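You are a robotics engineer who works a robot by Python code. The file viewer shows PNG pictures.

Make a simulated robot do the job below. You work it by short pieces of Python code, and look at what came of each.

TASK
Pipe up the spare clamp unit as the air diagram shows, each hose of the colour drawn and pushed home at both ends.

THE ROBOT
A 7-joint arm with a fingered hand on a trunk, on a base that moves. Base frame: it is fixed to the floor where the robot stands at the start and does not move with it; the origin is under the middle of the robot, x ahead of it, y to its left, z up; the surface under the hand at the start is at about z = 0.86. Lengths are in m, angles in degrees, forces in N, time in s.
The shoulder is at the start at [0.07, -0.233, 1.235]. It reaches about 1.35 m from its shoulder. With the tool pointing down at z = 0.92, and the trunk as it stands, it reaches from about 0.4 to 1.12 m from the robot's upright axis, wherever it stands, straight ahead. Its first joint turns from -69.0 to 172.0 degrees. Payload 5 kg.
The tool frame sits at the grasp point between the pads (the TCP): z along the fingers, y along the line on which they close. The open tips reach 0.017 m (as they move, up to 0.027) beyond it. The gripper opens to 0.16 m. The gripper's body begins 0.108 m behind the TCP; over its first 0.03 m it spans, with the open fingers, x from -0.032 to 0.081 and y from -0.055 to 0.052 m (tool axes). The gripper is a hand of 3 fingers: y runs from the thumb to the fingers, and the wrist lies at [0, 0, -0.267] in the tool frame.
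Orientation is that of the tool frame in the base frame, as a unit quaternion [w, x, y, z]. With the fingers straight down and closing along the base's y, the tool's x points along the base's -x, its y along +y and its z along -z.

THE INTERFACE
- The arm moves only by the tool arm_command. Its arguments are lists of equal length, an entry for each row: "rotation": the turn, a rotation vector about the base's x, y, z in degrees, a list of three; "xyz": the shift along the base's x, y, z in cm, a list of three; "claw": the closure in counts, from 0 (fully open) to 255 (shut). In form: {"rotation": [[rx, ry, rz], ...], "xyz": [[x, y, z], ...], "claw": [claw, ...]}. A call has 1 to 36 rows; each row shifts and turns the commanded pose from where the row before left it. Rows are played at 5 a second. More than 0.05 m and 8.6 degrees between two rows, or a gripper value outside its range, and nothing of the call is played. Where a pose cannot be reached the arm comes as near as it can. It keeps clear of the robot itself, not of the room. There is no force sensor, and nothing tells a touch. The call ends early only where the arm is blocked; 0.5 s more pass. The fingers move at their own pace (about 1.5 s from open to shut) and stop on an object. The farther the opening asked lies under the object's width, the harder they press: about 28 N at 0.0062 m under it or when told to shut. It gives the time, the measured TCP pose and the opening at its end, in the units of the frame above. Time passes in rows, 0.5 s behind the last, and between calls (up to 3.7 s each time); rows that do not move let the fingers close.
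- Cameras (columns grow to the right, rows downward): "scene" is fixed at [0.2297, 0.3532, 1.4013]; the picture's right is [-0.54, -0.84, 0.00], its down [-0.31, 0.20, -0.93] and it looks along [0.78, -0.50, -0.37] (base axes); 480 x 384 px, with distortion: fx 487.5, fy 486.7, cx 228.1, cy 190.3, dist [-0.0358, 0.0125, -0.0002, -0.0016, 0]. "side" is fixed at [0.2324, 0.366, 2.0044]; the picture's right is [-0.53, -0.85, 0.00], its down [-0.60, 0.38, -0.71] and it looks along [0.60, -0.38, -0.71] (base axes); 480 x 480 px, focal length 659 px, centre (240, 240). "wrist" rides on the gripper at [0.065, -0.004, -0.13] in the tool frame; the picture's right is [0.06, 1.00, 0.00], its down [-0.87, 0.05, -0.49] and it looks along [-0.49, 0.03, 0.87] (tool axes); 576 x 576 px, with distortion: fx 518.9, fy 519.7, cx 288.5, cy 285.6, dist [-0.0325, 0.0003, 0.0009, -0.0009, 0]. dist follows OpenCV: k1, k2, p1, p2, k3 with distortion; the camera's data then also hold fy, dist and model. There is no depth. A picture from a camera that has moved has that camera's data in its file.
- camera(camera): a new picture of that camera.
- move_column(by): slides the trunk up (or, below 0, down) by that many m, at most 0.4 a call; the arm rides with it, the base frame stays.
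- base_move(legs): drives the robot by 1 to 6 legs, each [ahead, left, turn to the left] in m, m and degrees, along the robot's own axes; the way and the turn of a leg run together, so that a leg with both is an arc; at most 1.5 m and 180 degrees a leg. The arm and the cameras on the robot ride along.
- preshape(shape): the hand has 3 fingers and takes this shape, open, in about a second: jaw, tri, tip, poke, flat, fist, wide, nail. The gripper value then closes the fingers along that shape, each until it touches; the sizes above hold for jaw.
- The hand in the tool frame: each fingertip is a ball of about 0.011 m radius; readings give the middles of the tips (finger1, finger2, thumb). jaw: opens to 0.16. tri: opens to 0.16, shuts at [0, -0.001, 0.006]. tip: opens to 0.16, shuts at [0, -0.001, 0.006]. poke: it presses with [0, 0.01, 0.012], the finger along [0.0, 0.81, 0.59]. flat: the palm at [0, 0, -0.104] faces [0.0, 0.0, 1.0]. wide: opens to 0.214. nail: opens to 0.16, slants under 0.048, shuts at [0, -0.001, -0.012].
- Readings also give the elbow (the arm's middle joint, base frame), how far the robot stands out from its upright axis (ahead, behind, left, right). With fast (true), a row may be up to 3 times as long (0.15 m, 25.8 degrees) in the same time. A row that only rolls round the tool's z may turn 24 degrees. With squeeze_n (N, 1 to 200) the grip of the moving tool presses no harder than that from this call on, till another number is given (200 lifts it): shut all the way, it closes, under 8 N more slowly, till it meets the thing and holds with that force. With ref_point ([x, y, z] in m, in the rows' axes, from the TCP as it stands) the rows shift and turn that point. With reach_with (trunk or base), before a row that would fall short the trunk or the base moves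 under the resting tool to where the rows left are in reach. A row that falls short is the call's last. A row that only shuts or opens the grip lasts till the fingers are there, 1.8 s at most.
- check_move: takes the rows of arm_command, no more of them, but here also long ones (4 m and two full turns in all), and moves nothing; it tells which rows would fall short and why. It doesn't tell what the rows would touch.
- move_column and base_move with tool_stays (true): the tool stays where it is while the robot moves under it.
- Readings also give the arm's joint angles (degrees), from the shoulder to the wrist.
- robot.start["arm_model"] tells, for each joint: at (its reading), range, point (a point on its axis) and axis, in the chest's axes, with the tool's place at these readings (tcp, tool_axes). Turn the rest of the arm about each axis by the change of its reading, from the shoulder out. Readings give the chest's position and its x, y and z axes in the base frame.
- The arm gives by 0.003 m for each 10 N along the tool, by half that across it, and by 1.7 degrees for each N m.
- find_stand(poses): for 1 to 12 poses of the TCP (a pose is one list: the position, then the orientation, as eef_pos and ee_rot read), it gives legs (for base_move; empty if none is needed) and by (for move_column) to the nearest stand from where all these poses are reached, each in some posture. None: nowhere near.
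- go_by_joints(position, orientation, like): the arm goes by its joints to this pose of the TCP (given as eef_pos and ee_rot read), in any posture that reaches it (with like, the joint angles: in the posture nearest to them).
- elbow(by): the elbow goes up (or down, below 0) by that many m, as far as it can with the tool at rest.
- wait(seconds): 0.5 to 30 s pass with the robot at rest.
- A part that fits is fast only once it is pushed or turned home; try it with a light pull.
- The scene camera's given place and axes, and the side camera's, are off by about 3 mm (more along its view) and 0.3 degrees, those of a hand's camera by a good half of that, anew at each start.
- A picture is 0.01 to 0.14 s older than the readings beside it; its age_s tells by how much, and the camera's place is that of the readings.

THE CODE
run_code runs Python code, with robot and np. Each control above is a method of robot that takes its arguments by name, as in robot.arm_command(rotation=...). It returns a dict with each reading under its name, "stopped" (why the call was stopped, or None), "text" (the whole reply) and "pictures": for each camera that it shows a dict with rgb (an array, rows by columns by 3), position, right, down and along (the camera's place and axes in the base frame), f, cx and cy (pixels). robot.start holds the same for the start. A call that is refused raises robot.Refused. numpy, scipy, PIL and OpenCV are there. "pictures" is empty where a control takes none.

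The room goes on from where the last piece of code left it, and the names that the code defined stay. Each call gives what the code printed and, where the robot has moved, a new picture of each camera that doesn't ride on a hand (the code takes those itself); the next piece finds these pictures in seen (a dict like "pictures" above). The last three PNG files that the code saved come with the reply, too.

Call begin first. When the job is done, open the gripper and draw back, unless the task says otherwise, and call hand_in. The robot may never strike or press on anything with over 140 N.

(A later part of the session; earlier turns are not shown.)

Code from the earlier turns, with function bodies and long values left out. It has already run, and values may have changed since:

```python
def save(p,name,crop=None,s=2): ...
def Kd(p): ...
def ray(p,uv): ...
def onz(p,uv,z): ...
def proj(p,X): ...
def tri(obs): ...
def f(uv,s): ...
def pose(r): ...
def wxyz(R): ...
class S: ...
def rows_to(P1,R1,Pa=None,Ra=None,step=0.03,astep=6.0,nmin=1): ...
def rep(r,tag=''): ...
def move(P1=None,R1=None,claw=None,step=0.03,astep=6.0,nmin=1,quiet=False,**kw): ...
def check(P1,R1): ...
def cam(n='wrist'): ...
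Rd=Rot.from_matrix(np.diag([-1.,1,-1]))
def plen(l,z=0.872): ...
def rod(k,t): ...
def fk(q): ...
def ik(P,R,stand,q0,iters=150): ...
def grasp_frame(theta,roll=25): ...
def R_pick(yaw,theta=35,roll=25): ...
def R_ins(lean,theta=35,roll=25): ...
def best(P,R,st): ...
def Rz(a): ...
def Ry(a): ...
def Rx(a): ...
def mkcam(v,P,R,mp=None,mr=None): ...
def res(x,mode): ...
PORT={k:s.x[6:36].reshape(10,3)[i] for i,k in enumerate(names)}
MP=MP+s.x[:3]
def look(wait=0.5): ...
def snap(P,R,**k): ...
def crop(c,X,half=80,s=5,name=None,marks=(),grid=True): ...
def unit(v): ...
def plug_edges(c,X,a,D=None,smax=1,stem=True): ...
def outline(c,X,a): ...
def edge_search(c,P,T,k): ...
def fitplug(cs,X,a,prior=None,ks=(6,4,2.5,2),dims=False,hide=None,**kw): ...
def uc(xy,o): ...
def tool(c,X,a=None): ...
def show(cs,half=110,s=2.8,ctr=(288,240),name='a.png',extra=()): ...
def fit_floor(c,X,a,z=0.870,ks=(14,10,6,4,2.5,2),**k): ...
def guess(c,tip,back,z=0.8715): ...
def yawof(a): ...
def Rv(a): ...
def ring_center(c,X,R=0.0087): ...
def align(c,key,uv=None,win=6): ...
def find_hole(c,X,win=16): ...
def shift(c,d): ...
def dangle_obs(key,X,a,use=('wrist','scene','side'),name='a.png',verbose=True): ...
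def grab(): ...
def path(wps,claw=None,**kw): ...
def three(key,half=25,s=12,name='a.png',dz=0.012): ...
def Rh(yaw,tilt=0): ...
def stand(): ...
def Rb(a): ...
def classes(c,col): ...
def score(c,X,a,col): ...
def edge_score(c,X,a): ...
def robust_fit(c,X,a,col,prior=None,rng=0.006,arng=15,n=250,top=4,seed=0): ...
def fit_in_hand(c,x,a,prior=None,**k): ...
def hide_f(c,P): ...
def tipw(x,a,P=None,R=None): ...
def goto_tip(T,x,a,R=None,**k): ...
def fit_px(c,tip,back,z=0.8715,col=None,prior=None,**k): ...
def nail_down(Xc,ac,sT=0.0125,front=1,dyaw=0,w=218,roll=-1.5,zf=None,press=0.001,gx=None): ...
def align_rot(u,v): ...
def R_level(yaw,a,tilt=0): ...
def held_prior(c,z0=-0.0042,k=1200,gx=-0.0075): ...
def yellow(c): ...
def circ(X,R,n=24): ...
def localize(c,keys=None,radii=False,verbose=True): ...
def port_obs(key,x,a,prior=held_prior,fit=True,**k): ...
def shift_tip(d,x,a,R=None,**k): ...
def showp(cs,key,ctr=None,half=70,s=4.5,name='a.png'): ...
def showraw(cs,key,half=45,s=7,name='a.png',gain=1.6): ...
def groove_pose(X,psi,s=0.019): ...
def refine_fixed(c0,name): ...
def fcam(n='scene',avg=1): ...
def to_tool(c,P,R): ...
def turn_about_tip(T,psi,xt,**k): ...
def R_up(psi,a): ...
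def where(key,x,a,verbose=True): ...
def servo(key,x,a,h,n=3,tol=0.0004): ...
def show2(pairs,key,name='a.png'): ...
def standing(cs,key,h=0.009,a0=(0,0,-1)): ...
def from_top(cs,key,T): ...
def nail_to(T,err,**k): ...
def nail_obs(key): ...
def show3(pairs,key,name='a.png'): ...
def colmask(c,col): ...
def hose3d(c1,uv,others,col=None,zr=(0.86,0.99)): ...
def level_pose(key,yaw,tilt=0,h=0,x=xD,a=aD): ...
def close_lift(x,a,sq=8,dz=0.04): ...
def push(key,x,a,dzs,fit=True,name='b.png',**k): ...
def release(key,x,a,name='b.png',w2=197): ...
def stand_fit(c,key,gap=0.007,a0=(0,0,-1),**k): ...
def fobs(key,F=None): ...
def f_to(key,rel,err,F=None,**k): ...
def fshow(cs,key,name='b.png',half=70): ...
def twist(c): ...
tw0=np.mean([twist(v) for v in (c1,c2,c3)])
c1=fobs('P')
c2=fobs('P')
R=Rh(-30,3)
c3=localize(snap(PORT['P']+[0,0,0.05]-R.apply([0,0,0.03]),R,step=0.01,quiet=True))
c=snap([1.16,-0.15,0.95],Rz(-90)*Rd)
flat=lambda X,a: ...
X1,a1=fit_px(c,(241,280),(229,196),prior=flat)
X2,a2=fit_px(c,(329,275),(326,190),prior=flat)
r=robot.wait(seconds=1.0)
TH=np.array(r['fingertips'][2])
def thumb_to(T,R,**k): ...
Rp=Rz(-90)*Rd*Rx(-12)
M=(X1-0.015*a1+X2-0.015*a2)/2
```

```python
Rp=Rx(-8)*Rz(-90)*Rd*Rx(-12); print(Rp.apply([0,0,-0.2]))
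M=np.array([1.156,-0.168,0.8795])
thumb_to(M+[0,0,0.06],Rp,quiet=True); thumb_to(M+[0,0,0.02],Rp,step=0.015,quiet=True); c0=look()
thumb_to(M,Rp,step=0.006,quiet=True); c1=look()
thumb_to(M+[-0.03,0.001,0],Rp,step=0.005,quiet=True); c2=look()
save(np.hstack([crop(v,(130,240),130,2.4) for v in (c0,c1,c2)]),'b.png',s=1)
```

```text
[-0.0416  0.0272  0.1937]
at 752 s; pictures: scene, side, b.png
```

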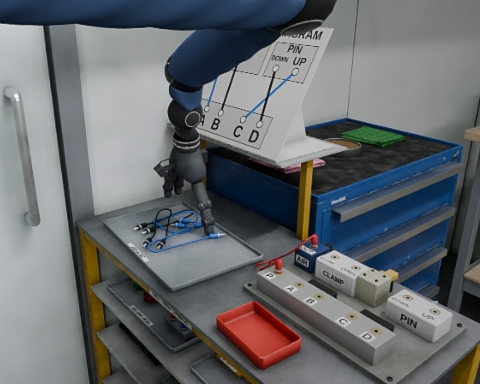

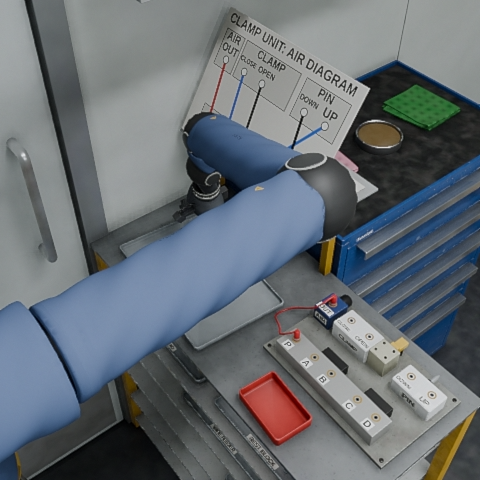

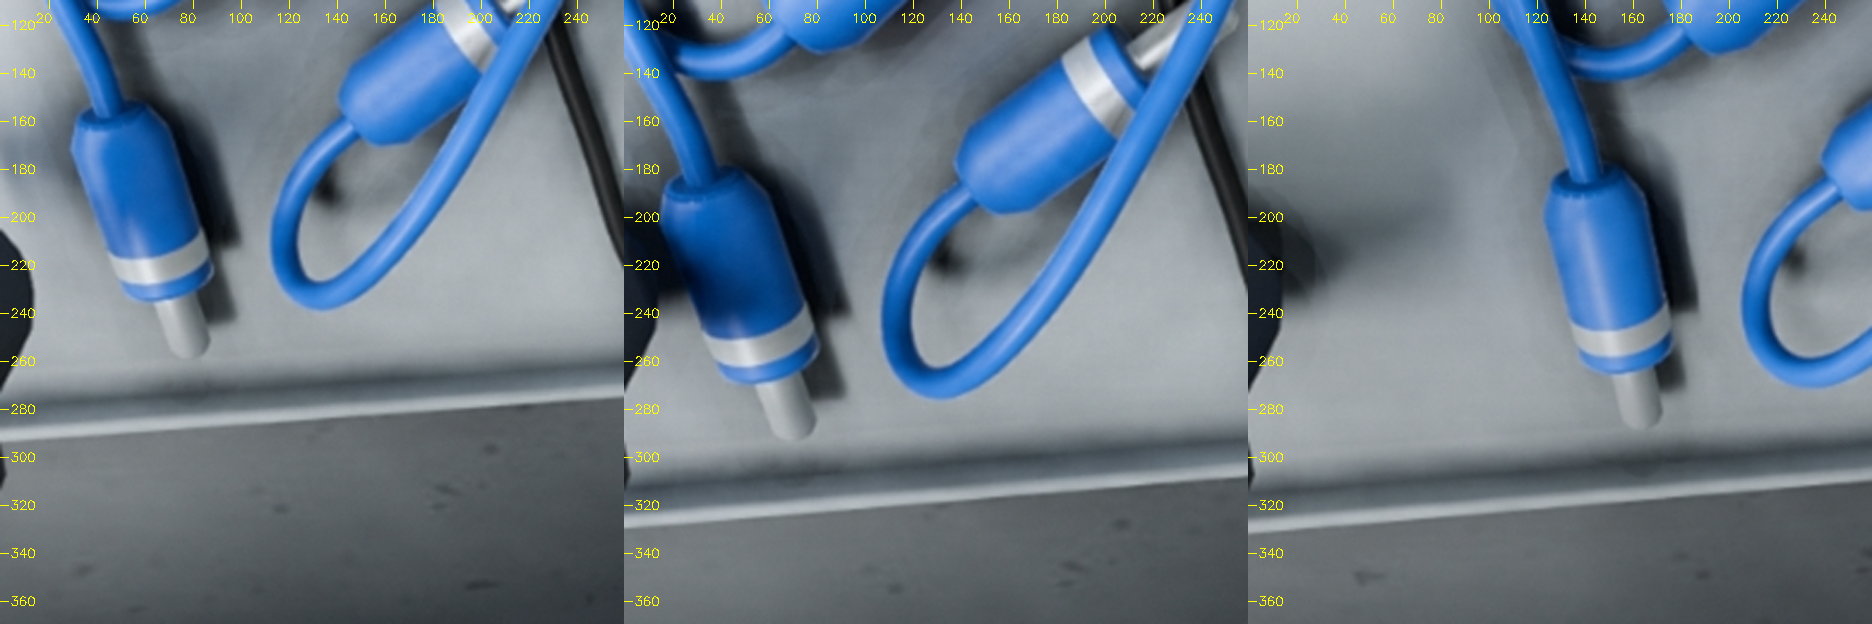

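```python
thumb_to(M+[-0.055,0.003,0],Rp,step=0.005,quiet=True)
thumb_to(M+[-0.05,0.003,0.06],Rp,step=0.012,quiet=True)
robot.preshape(shape='nail'); S.claw=0
c=snap([1.10,-0.14,0.95],Rz(-90)*Rd,claw=120); c=look(1.0)
crop(c,(288,240),200,2.5,'b.png')
```

```text
t 757.9 P [ 1.0978 -0.1417  0.9475] err mm [-2.2 -1.7 -2.5] rot err [ 0.3 -0.3 -0.2] w 0.0995 stop None q [94.0, 4.0, -112.3, 87.6, -67.8, 4.8, 89.2]
at 759 s; pictures: scene, side, b.png
```

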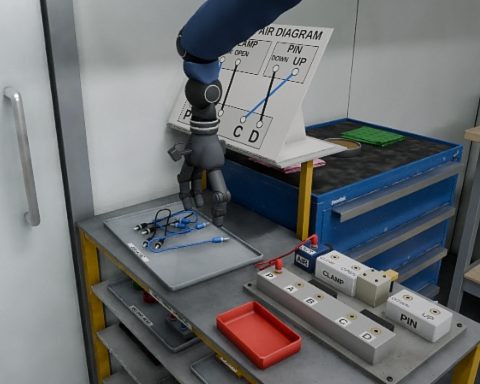

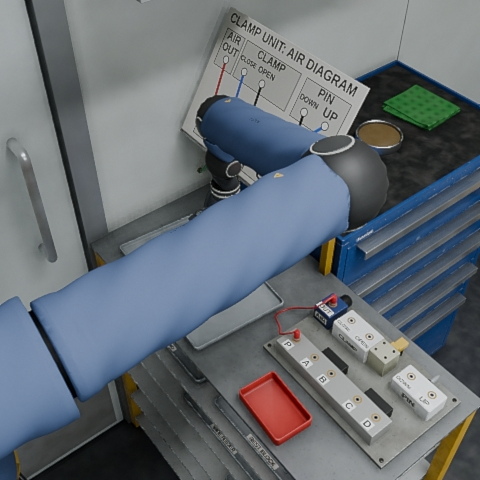

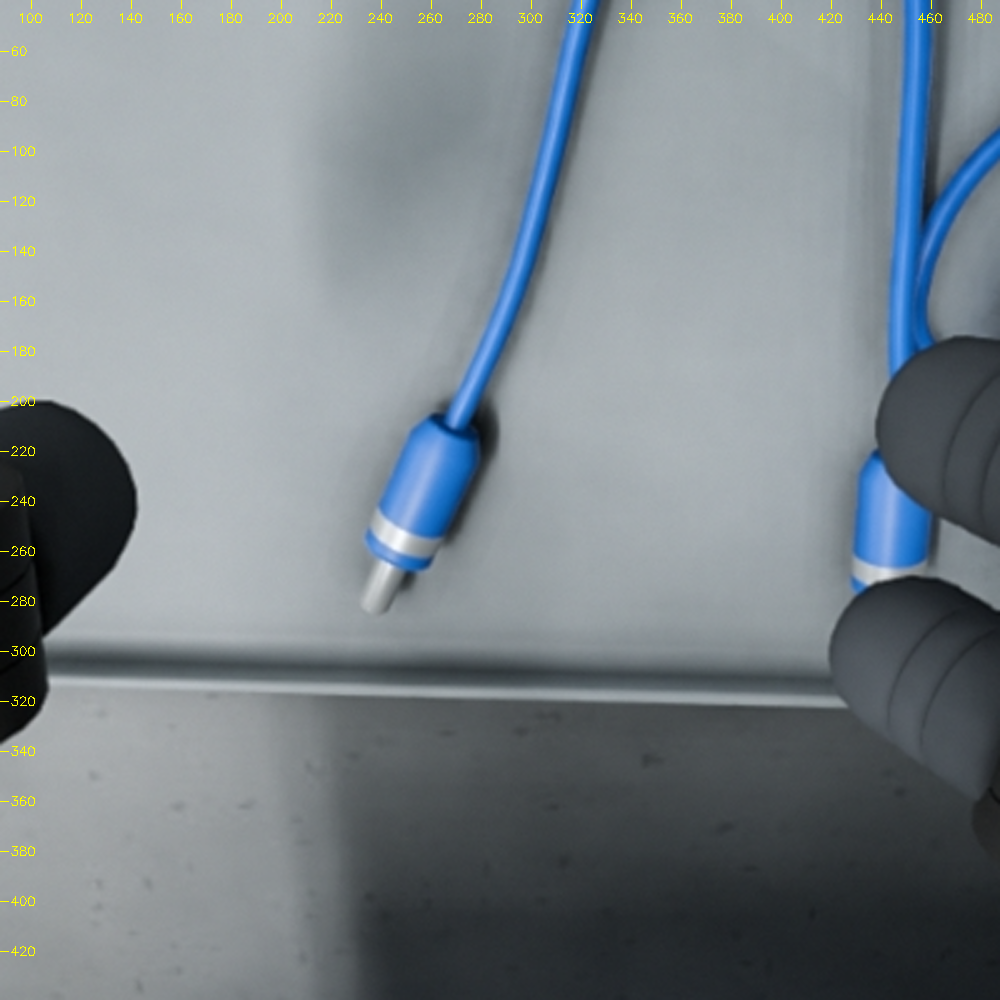

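```python
def lying(c,tip,back,z=0.8715):
    X,a=fit_px(c,tip,back,z=z,prior=lambda X,a:[(X[2]-z)*1500,a[2]*20])
    o=np.array(c['position']); M=X-0.012*a; k=(z-o[2])/(M[2]-o[2]); a=unit([a[0],a[1],0]); M=o+(M-o)*k
    return M+0.012*a,a
X,a=lying(c,(236,284),(269,208)); print(X,a)
c0,x,a0=nail_down(X,a,sT=0.0165,front=2,dyaw=22,w=203,zf=0.8655)
show([c0],half=130,s=3,ctr=(288,280),name='b.png')
```

```text
plug [ 1.0815 -0.1801  0.8715] [-0.3278 -0.9441 -0.0362] yaw -109.1 score 5.51
[ 1.0815 -0.1803  0.8715] [-0.328  -0.9447  0.    ]
plug world [ 1.0808 -0.1781  0.8742] [-0.3297 -0.9422 -0.0596] tool [-0.0195 -0.0066  0.0059] [-0.9252 -0.3766  0.0475] score 5.42
corr [0.0005 0.0033 0.    ]
 t 766.2 P [ 1.0851 -0.1551  0.8615] err mm [-2.9 -1.2 -3. ] rot err [ 0.2 -0.  -0.3] w 0.0339 stop None q [88.0, 4.3, -115.0, 82.8, -63.4, 1.2, 81.9]
plug world [ 1.081  -0.1771  0.874 ] [-0.3263 -0.9426 -0.071 ] tool [-0.0218 -0.0061 -0.011 ] [-0.9261 -0.3727  0.0586] score 5.59
at 767 s; pictures: scene, side, b.png
```

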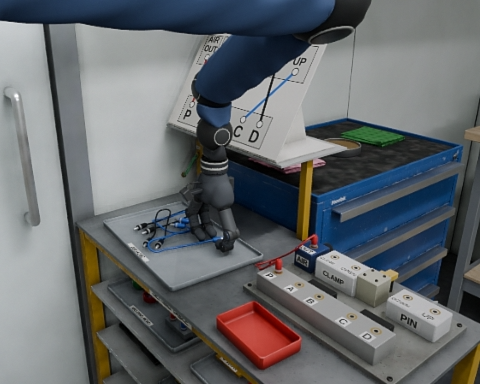

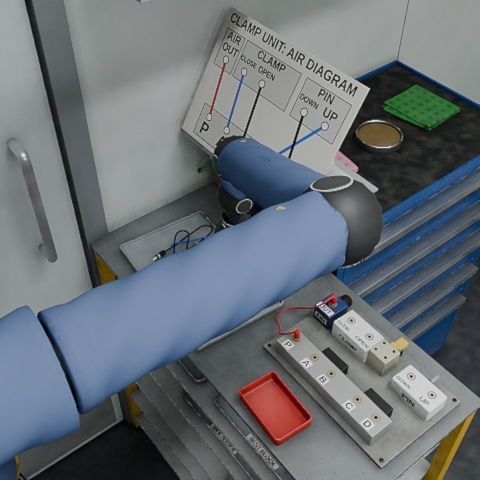

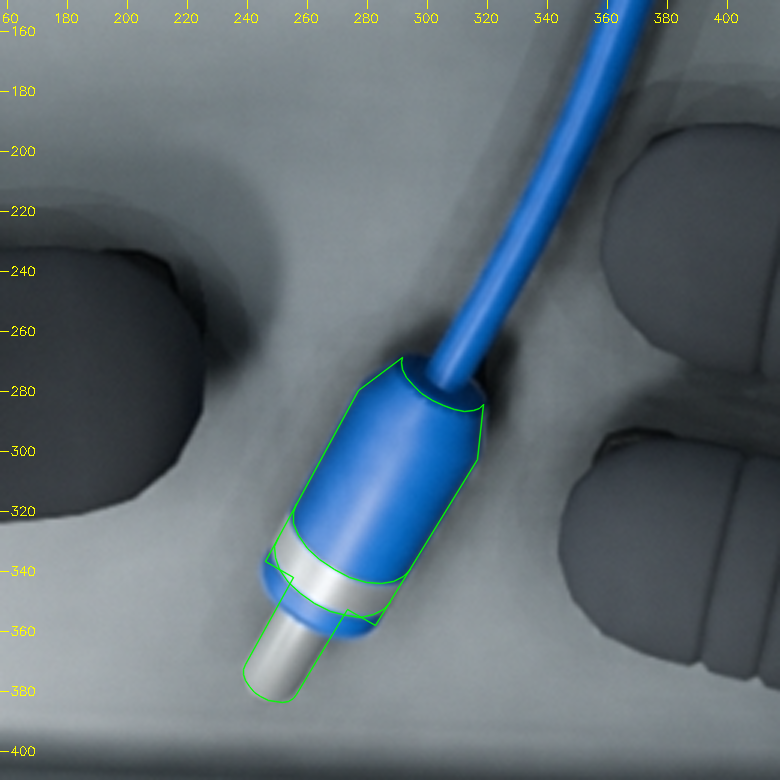

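```python
x,a=close_lift(x,a0)
```

```text
tips [ 0.0152  0.0056 -0.0133 -0.0158  0.0103 -0.0112  0.0001 -0.0158 -0.0144] 0.0006
tips [ 0.0152  0.0056 -0.0133 -0.0158  0.0103 -0.0112  0.0001 -0.0158 -0.0144] 0.0002
plug world [ 1.074  -0.1723  0.9119] [-0.6078 -0.7621  0.2232] tool [-0.0165 -0.013  -0.0088] [-0.7316 -0.6373 -0.242 ] score 2.99
at 773 s; pictures: scene, side, b.png
```

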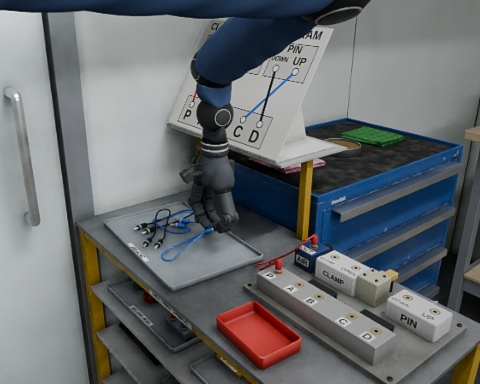

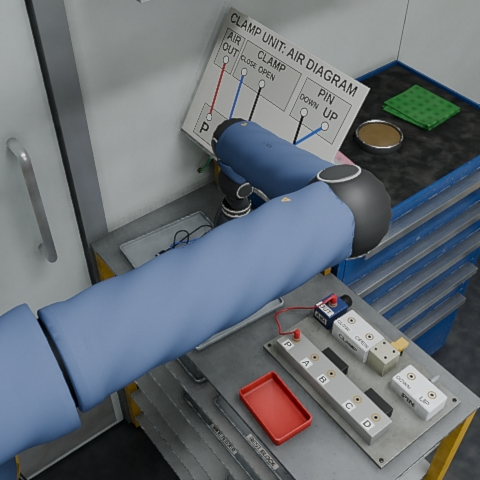

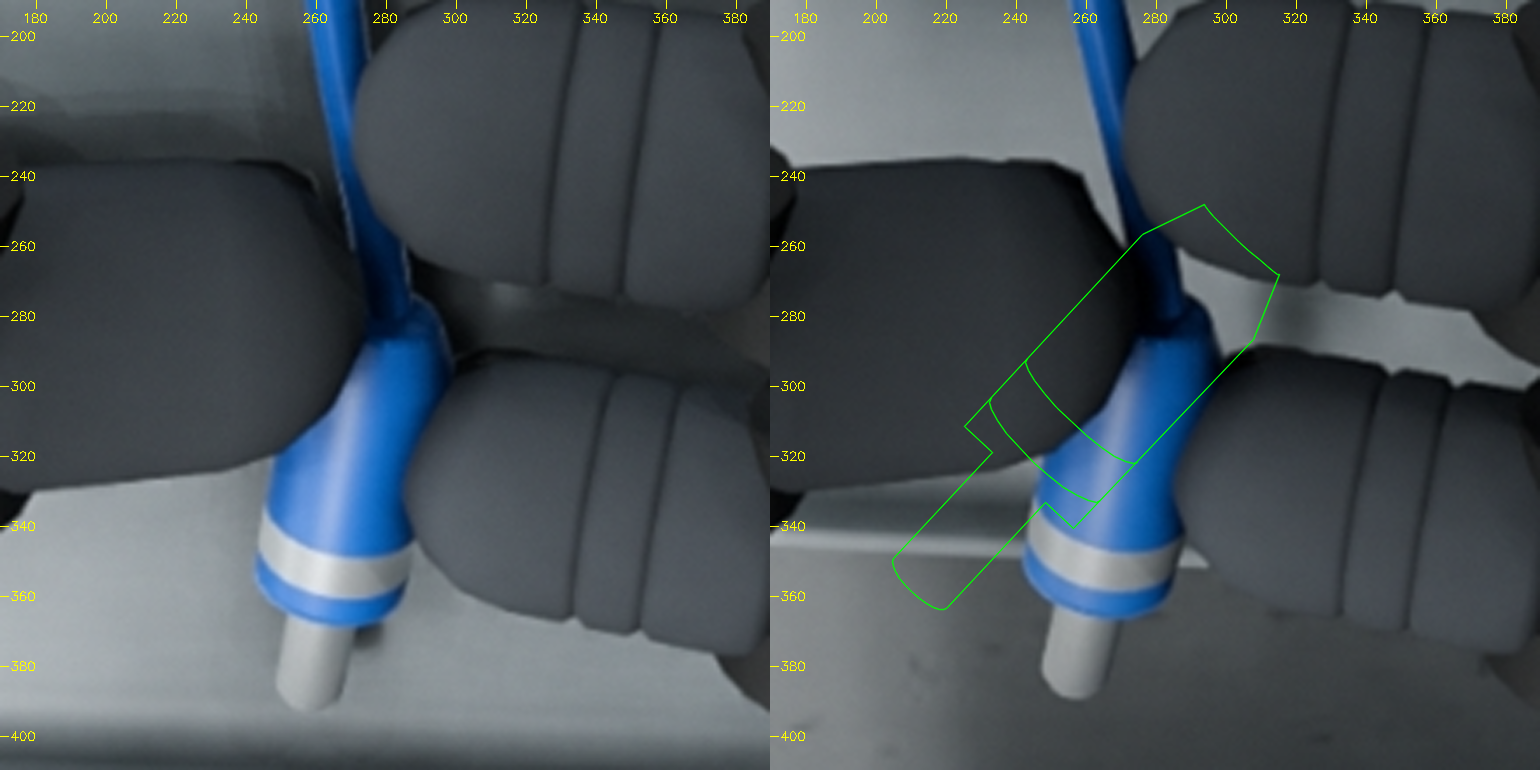

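```python
def held_px(c,tip,back,z0=-0.0058):
    ct=to_tool(c,c['P'],c['R']); x,a=guess(ct,tip,back,z0); print('guess',x,a)
    return fit_in_hand(c,x,a,prior=held_prior(c,z0),rng=0.002,arng=10)
c=look(); x,a=held_px(c,(257,388),(280,284))
sc=fcam(); sc['fit']=c['fit']
save(np.hstack([crop(c,(280,310),100,4,marks=outline(c,*c['fit'])),crop(sc,c['fit'][0],80,5,marks=outline(sc,*c['fit']))]),'b.png',s=1)
```

```text
guess [-0.0296 -0.0063 -0.0058] [-0.9903 -0.139   0.    ]
plug world [ 1.081  -0.1843  0.9075] [-0.0937 -0.9932 -0.0693] tool [-0.0289 -0.0067 -0.0043] [-0.9877 -0.1429  0.0631] score 4.83
at 774 s; pictures: scene, side, b.png
```

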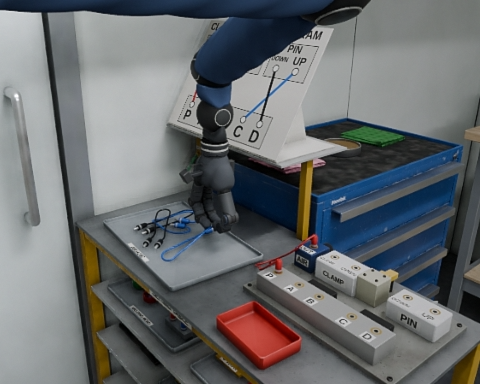

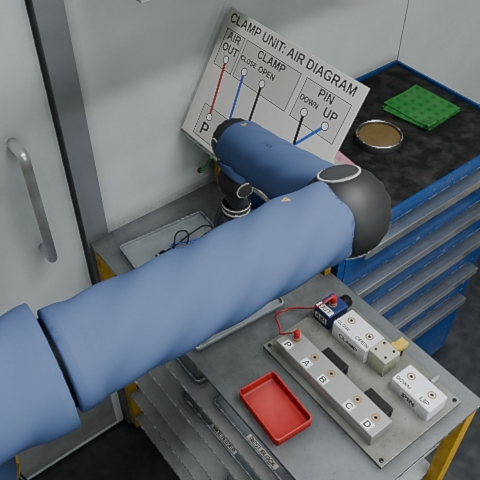

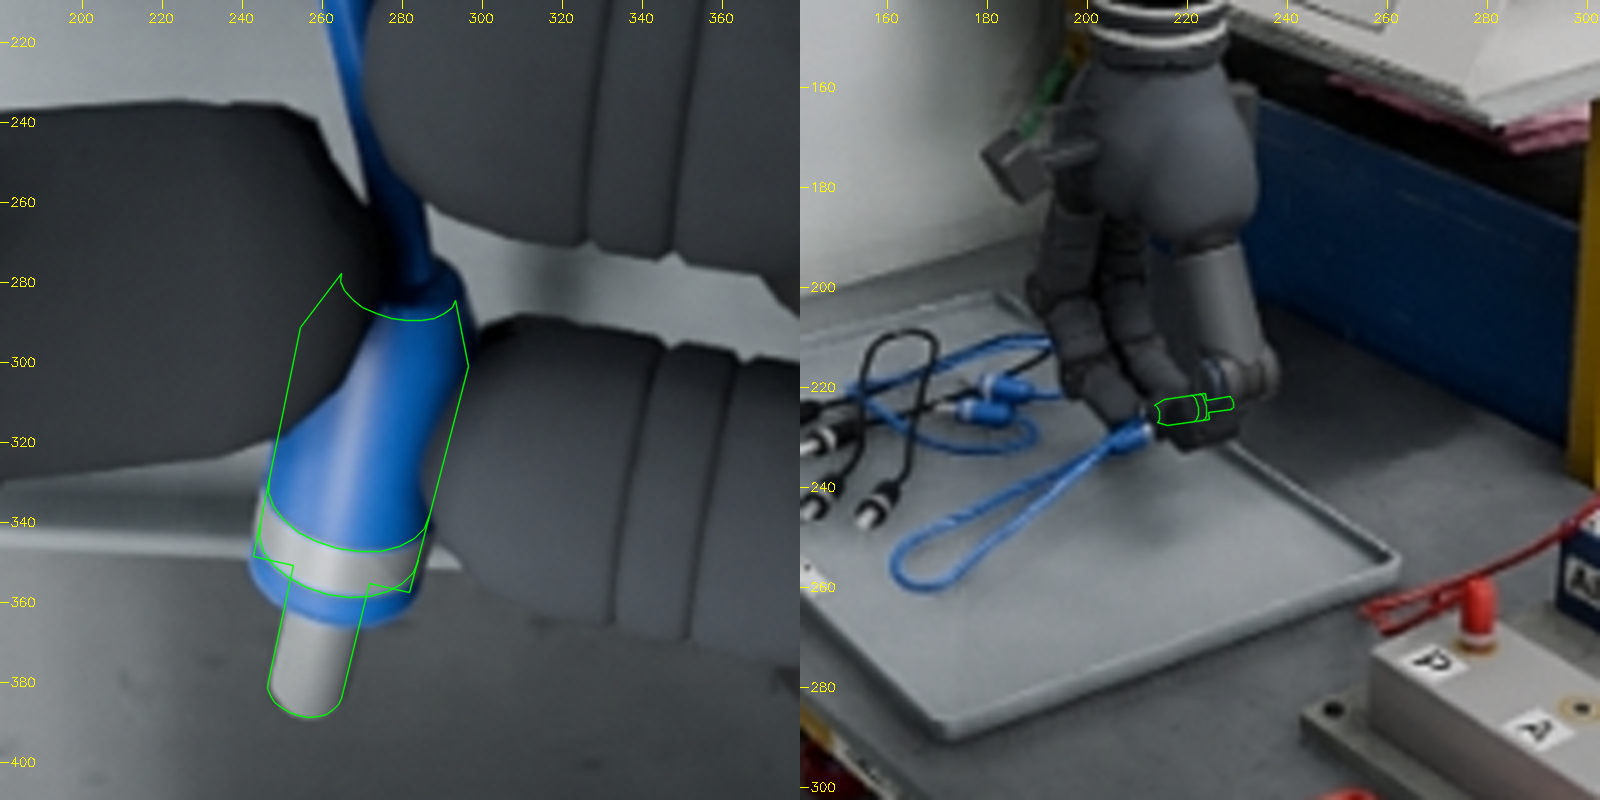

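```python
move([1.06,-0.12,0.97],step=0.012,quiet=True)
move([0.99,0.0,0.97],step=0.015,quiet=True)
move([0.95,0.11,0.97],step=0.015,quiet=True)
c=look(); x,a=fit_in_hand(c,x,a,prior=held_prior(c,-0.0058),rng=0.002,arng=6); sc=fcam()
save(np.hstack([crop(c,(280,310),100,4,marks=outline(c,*c['fit'])),crop(sc,(190,260),100,4)]),'b.png',s=1)
```

```text
plug world [0.9439 0.0792 0.9719] [-0.0835 -0.9937 -0.0742] tool [-0.0288 -0.0066 -0.0044] [-0.9887 -0.1332  0.0684] score 4.63
at 781 s; pictures: scene, side, b.png
```

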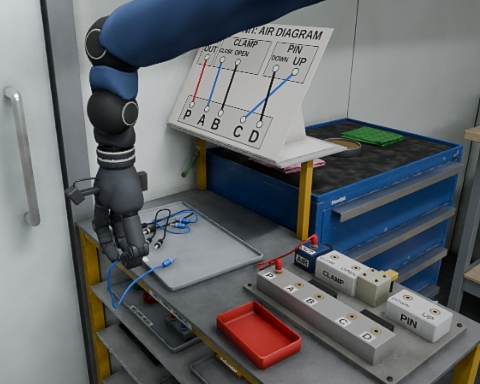

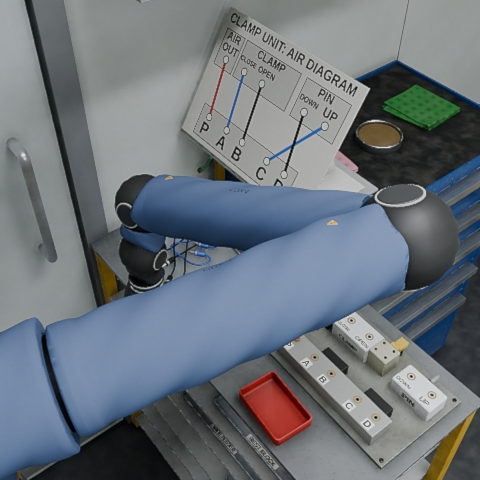

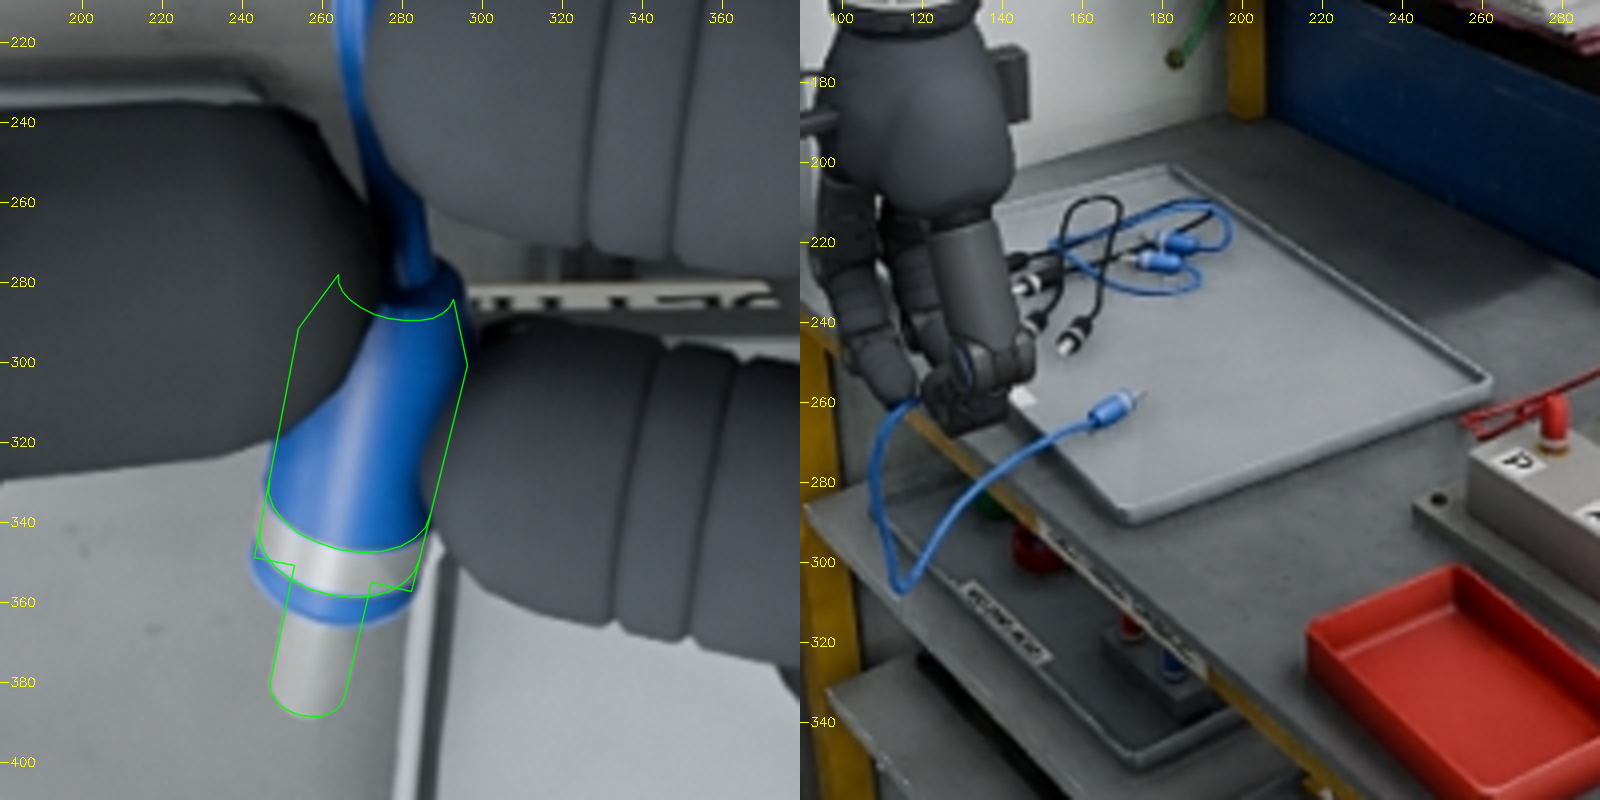

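```python
move([0.93,0.0,1.0],step=0.015,quiet=True)
move([0.92,-0.06,1.0],Rz(-140)*Rd,step=0.015)
c=look(); x,a=fit_in_hand(c,x,a,prior=held_prior(c,-0.0058),rng=0.002,arng=6); c=localize(c); sc=fcam(avg=3)
save(np.hstack([crop(c,(280,310),100,3,marks=outline(c,*c['fit'])),crop(sc,c['fit'][0],25,12,marks=outline(sc,*c['fit'])),crop(sc,c['fit'][0],25,12)]),'b.png',s=1)
```

```text
t 785.1 P [ 0.9184 -0.0619  0.998 ] err mm [-1.6 -1.9 -2. ] rot err [ 0.  -0.1  0.2] w 0.0001 stop None q [100.2, 22.8, -112.2, 114.5, -69.5, 0.8, 145.2]
plug world [ 0.8931 -0.0754  1.0034] [-0.8463 -0.5293 -0.0599] tool [-0.0286 -0.0066 -0.0048] [-0.989  -0.136   0.0578] score 4.81
localize ['A', 'B', 'C', 'CLOSE', 'D', 'OPEN', 'P'] d mm [-0.7 -2.4 -0.9] rot [-0.05 -0.1  -0.14] res 0.09
at 786 s; pictures: scene, side, b.png
```

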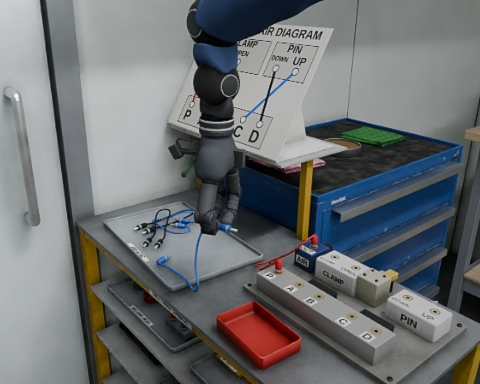

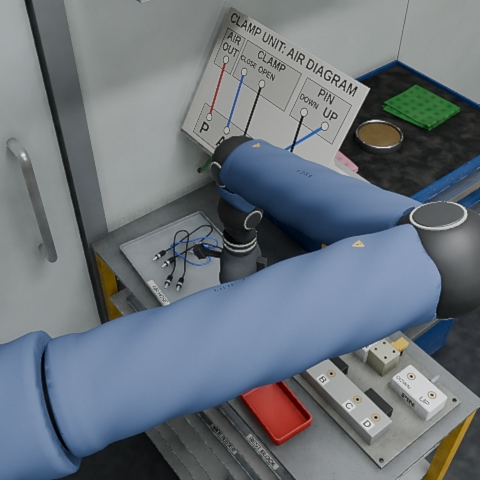

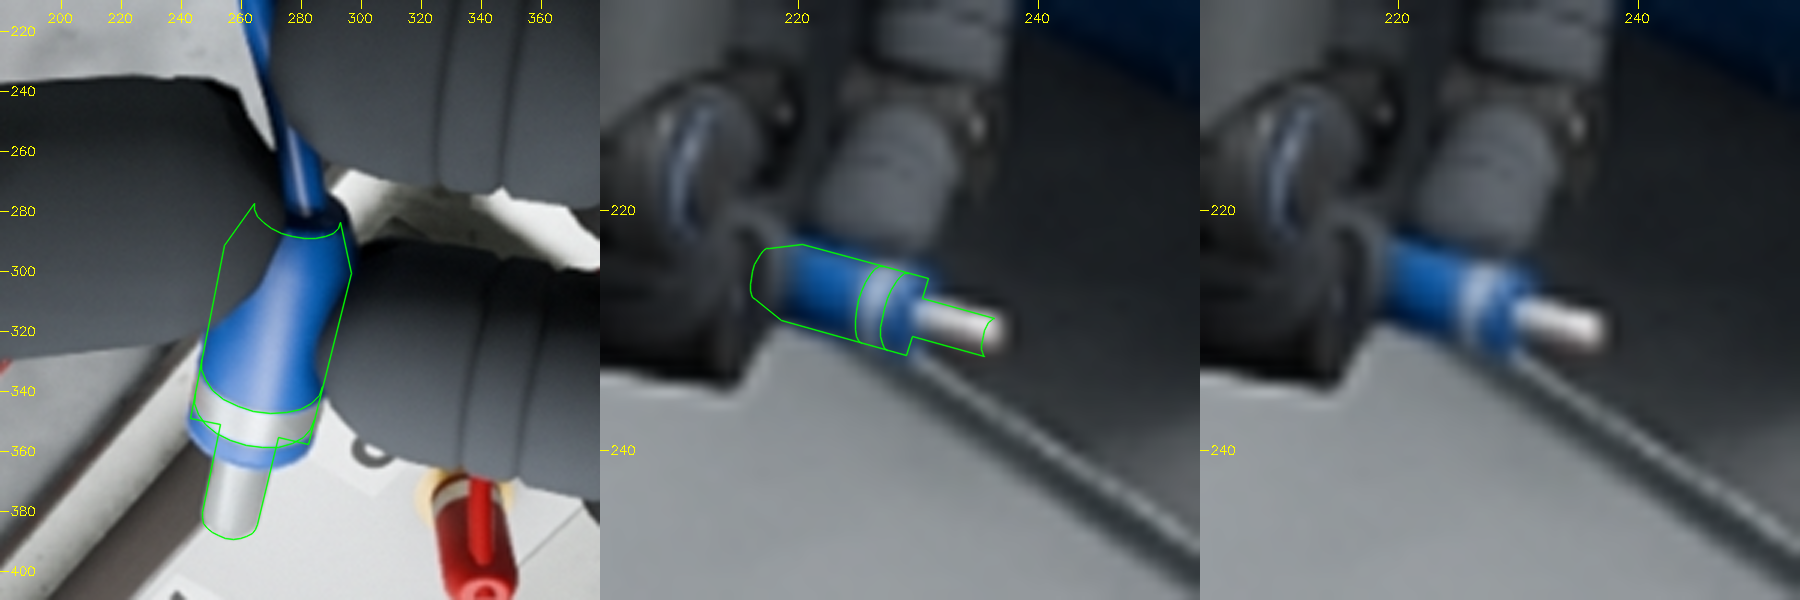

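```python
print(check([1.0,-0.10,1.21],S.R))
move([0.98,-0.05,1.10],step=0.015,quiet=True)
move([1.0,-0.06,1.21],step=0.012,quiet=True)
move([1.015,-0.11,1.21],step=0.01,quiet=True); c=look(2.0); sc=fcam()
save(np.hstack([crop(c,(288,288),288,1.3889),crop(sc,(190,200),100,4)]),'b.png',s=1)
```

```text
every row is in reach
fingertips at the last pose, as now bent (base frame): [[1.013, -0.096, 1.221], [0.993, -0.119, 1.219], [0.988, -0.09, 1.222]]
at 794 s; pictures: scene, side, b.png
```

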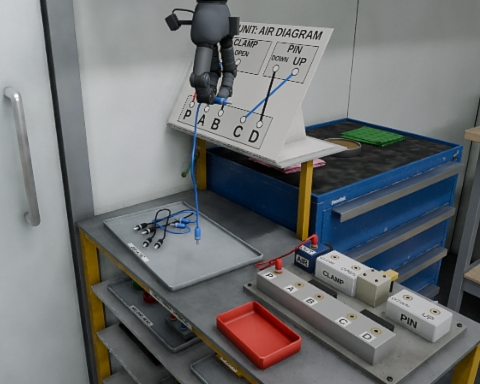

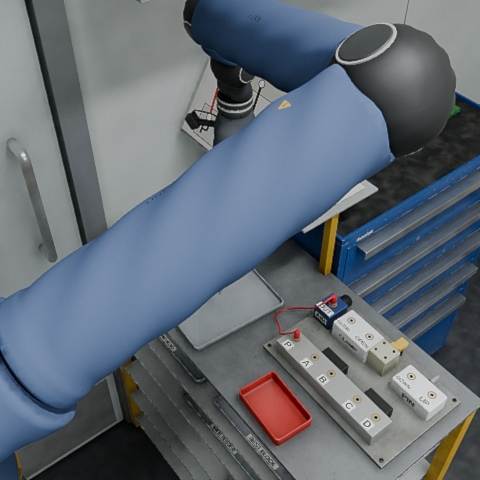

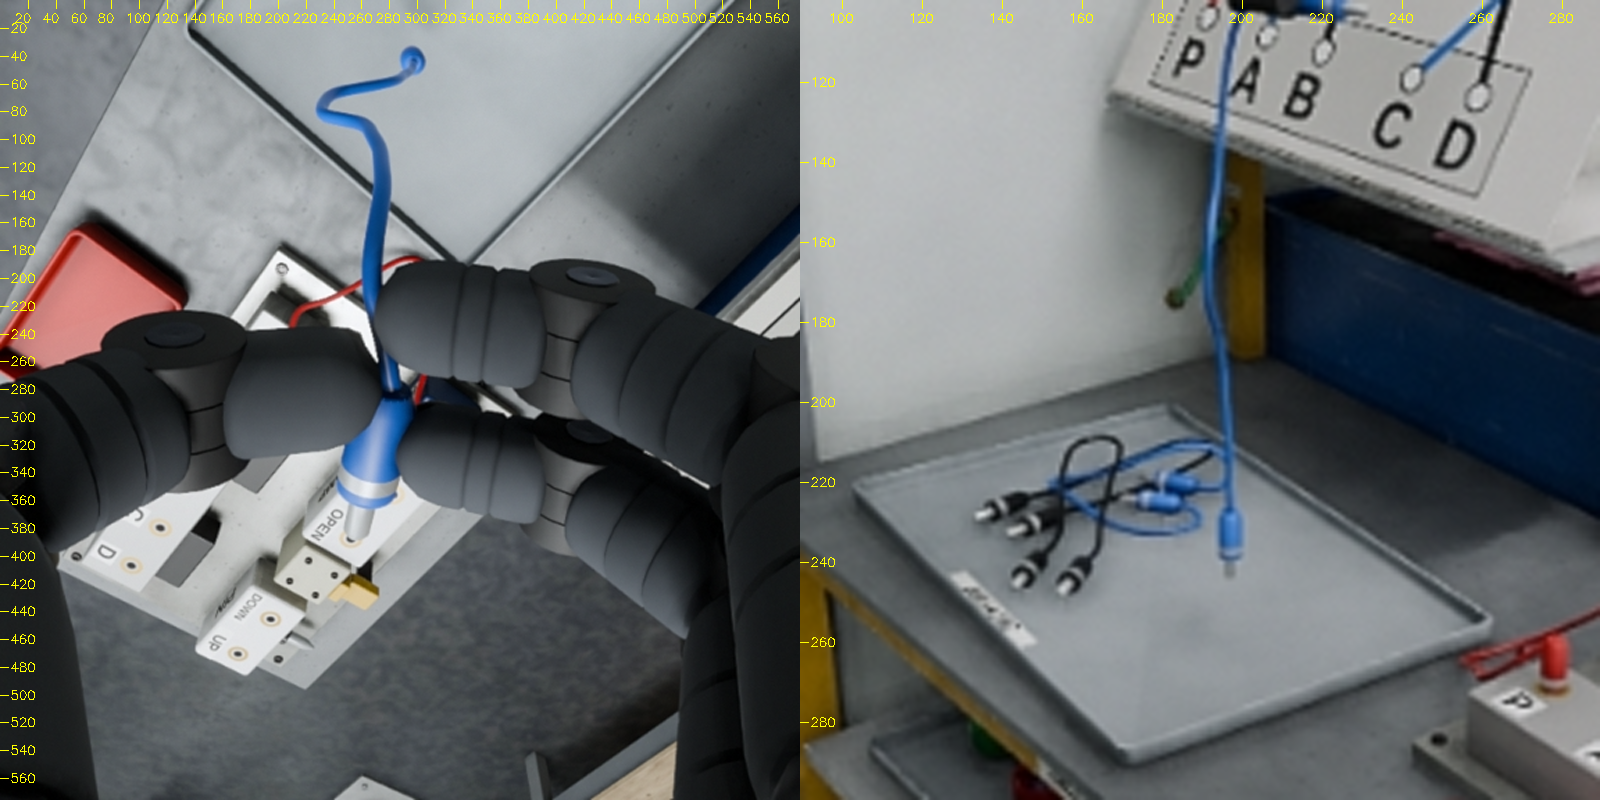

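```python
B,res=tri([(c,(296,44)),(sc,(197.2,226.5))]); print(B,res,B-S.P)
tipoff=B-S.P-[0,0,0.039]
def lay(Tt,tipoff,Pend,n=5,slack=0.012,step=0.012):
    """set the dangling tip down at Tt, then move the hand along an arc to Pend"""
    P0=np.array(Tt)-tipoff; wp=[(P0+[0,0,0.015],None,step),(P0-[0,0,0.002],None,0.006)]
    v0=P0-Tt; v1=np.array(Pend)-Tt; L0=np.linalg.norm(v0); L1=np.linalg.norm(v1); print('arc',L0,L1)
    for t in np.linspace(0,1,n+1)[1:]:
        wp.append((Tt+unit((1-t)*unit(v0)+t*unit(v1))*((1-t)*L0+t*L1-slack*np.sin(np.pi*t)),None,step))
    path(wp)
lay(np.array([1.075,-0.10,0.8655]),tipoff,[0.85,-0.225,1.03])
c=look(); sc=fcam(); crop(sc,(240,220),110,4,'b.png')
```

```text
[ 1.0425 -0.0915  0.9407] [[0.7, 2.3], [-0.7, 0.1]] [ 0.0275  0.0185 -0.2693]
arc 0.3101123303362016 0.305467265021966
 t 800.8 P [ 0.8498 -0.2269  1.029 ] err mm [-0.2 -1.9 -1. ] rot err [ 0.2 -0.3 -0.3] w 0.0001 stop None q [107.5, 23.8, -122.5, 96.8, -63.0, 12.8, 127.1]
at 802 s; pictures: scene, side, b.png
```

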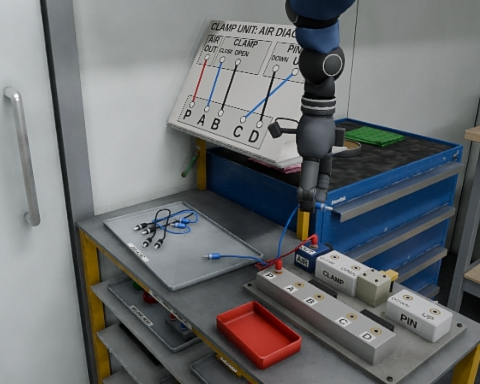

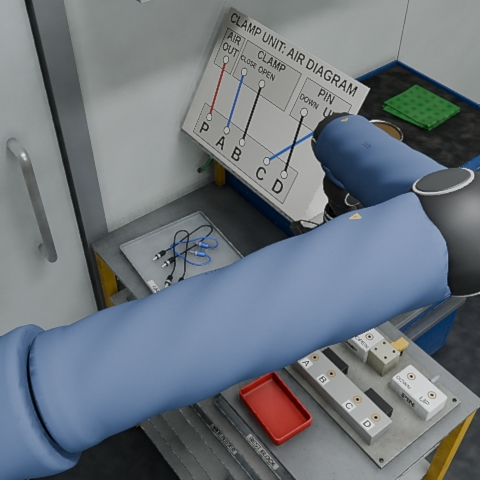

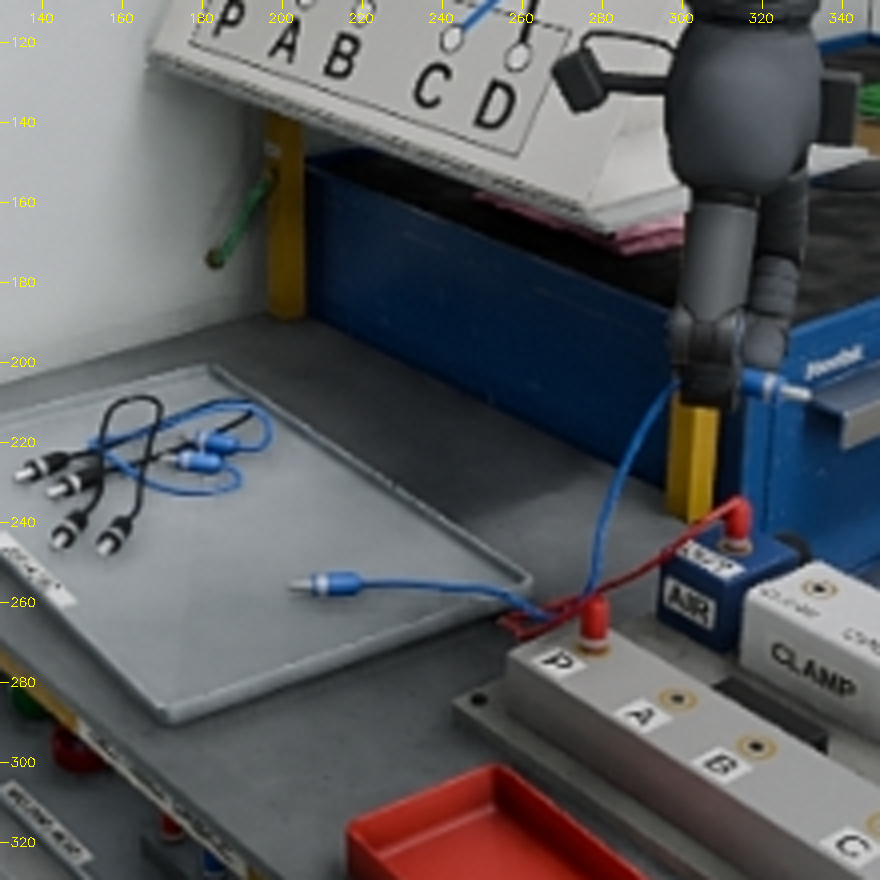

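```python
Pl,Rl=level_pose('CLOSE',-15,4,0.06,x,a); print(Pl); print(check(Pl,Rl))
move(Pl,Rl,step=0.02,astep=5)
c,x,a,e=port_obs('CLOSE',x,a,prior=lambda c:held_prior(c,-0.0062))
showp([c],'CLOSE',ctr=(288,360),half=200,s=2,name='b.png')
```

```text
[ 0.8313 -0.2855  1.0174]
every row is in reach
fingertips at the last pose, as now bent (base frame): [[0.817, -0.285, 1.031], [0.815, -0.294, 1.002], [0.821, -0.267, 1.014]]
 t 808.4 P [ 0.8299 -0.2865  1.0153] err mm [-1.4 -1.  -2.1] rot err [-0.2 -0.3 -0. ] w 0.0001 stop None q [60.7, 53.7, -91.7, 91.5, 9.2, 32.3, 148.2]
plug world [ 0.824  -0.282   0.9881] [ 0.0052  0.0161 -0.9999] tool [-0.028  -0.0069 -0.0051] [-0.9856 -0.155   0.0672] score 4.5
localize ['CLOSE', 'OUT'] d mm [-1.9 -0.8 -0.6] rot [-0.02  0.04 -0.06] res 0.0 
tip-hole mm [-3.2 -1.6 58.8] axis [ 0.0045  0.0158 -0.9999]
at 809 s; pictures: scene, side, b.png
```

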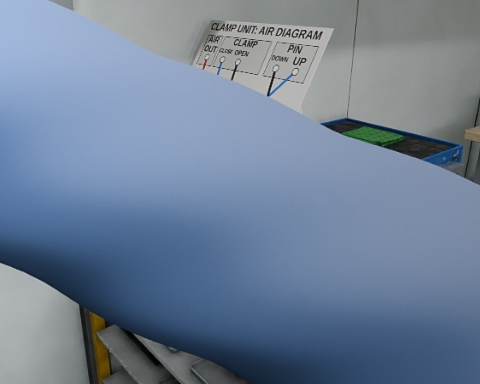

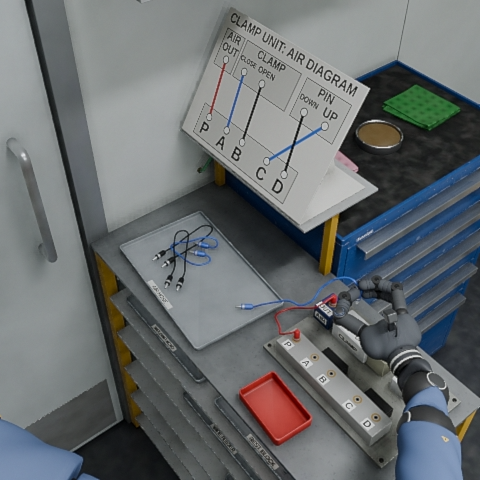

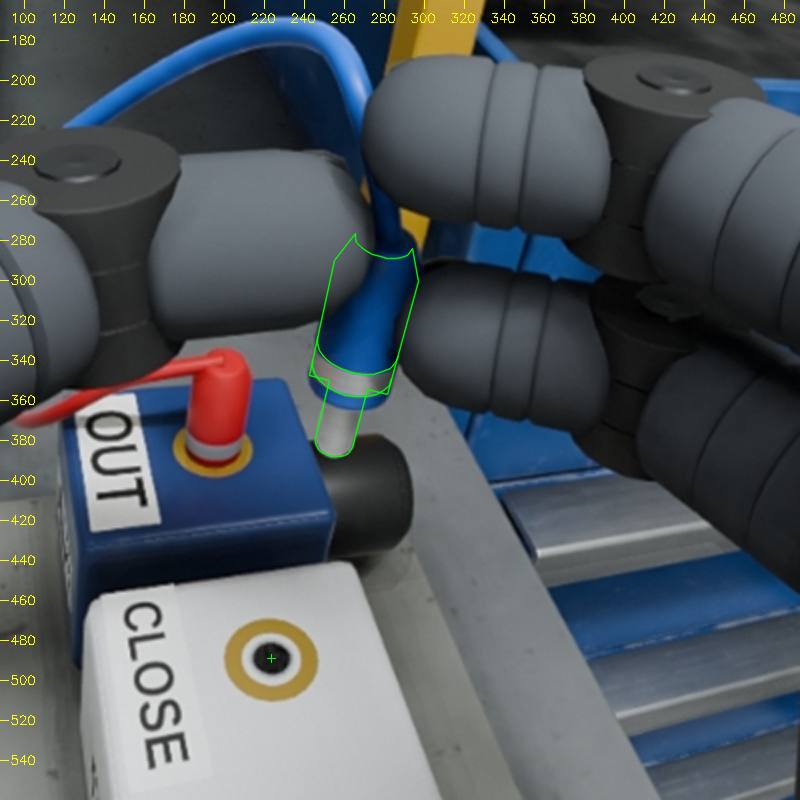

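```python
def along_ray(x,d): return x+unit(x-MP)*d
x=along_ray(x,-0.0006)
move(S.P+np.array([0,0,0.015])-e,step=0.01,quiet=True); print(S.last['elbow'])
c2,e=servo('CLOSE',x,a,0.002)
cs=push('CLOSE',x,a,[0.0,0.002,0.002,0.002])
```

```text
[0.2732, 0.1301, 1.2291]
localize ['CLOSE'] d mm [-2.3 -0.9 -0.8] rot [-0.02  0.05 -0.03] res 0.01 
  tip-hole mm [ 0.4  0.2 15.9] axis [ 0.0048  0.0159 -0.9999] tips [ 0.0157  0.004  -0.0124 -0.0158  0.0103 -0.0112 -0.0004 -0.0148 -0.0134]
localize ['CLOSE', 'OPEN'] d mm [-2.4 -0.9 -1. ] rot [-0.   -0.   -0.12] res 0.02 
  tip-hole mm [0.2 0.4 2.1] axis [ 0.0052  0.0162 -0.9999] tips [ 0.0157  0.004  -0.0124 -0.0158  0.0103 -0.0112 -0.0004 -0.0148 -0.0134]
localize ['CLOSE', 'OPEN'] d mm [-2.3 -1.1 -1.2] rot [-0.   -0.   -0.12] res 0.02 
  tip-hole mm [-0.2  0.2  1.5] axis [ 0.0057  0.0161 -0.9999] tips [ 0.0157  0.004  -0.0124 -0.0158  0.0103 -0.0112 -0.0004 -0.0148 -0.0134]
rigid tip-hole [-0.2  0.2  1.6] lag [-2.7 -1.6 -1.5] rot [-0.2 -0.2 -0.1] tips [ 15.7   4.  -12.4 -15.8  10.3 -11.2  -0.4 -14.8 -13.4] ['CLOSE', 'OPEN']
rigid tip-hole [-0.4  0.5 -1.2] lag [-2.9 -1.2 -2.3] rot [-0.2 -0.2 -0.1] tips [ 15.7   4.  -12.4 -15.8  10.3 -11.2  -0.4 -14.8 -13.4] ['CLOSE', 'OPEN']
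rigid tip-hole [ 0.1  0.2 -2.5] lag [-2.4 -1.5 -1.7] rot [-0.1 -0.2 -0.1] tips [ 15.7   4.  -12.4 -15.8  10.3 -11.2   0.2 -15.4 -13.9] ['CLOSE', 'OPEN']
rigid tip-hole [-0.7 -0.2 -3.7] lag [-3.2 -2.  -0.8] rot [-0.2 -0.1 -0.1] tips [ 15.7   4.  -12.4 -15.8  10.3 -11.2   0.2 -15.4 -13.9] ['CLOSE', 'OPEN']
at 820 s; pictures: scene, side, b.png
```

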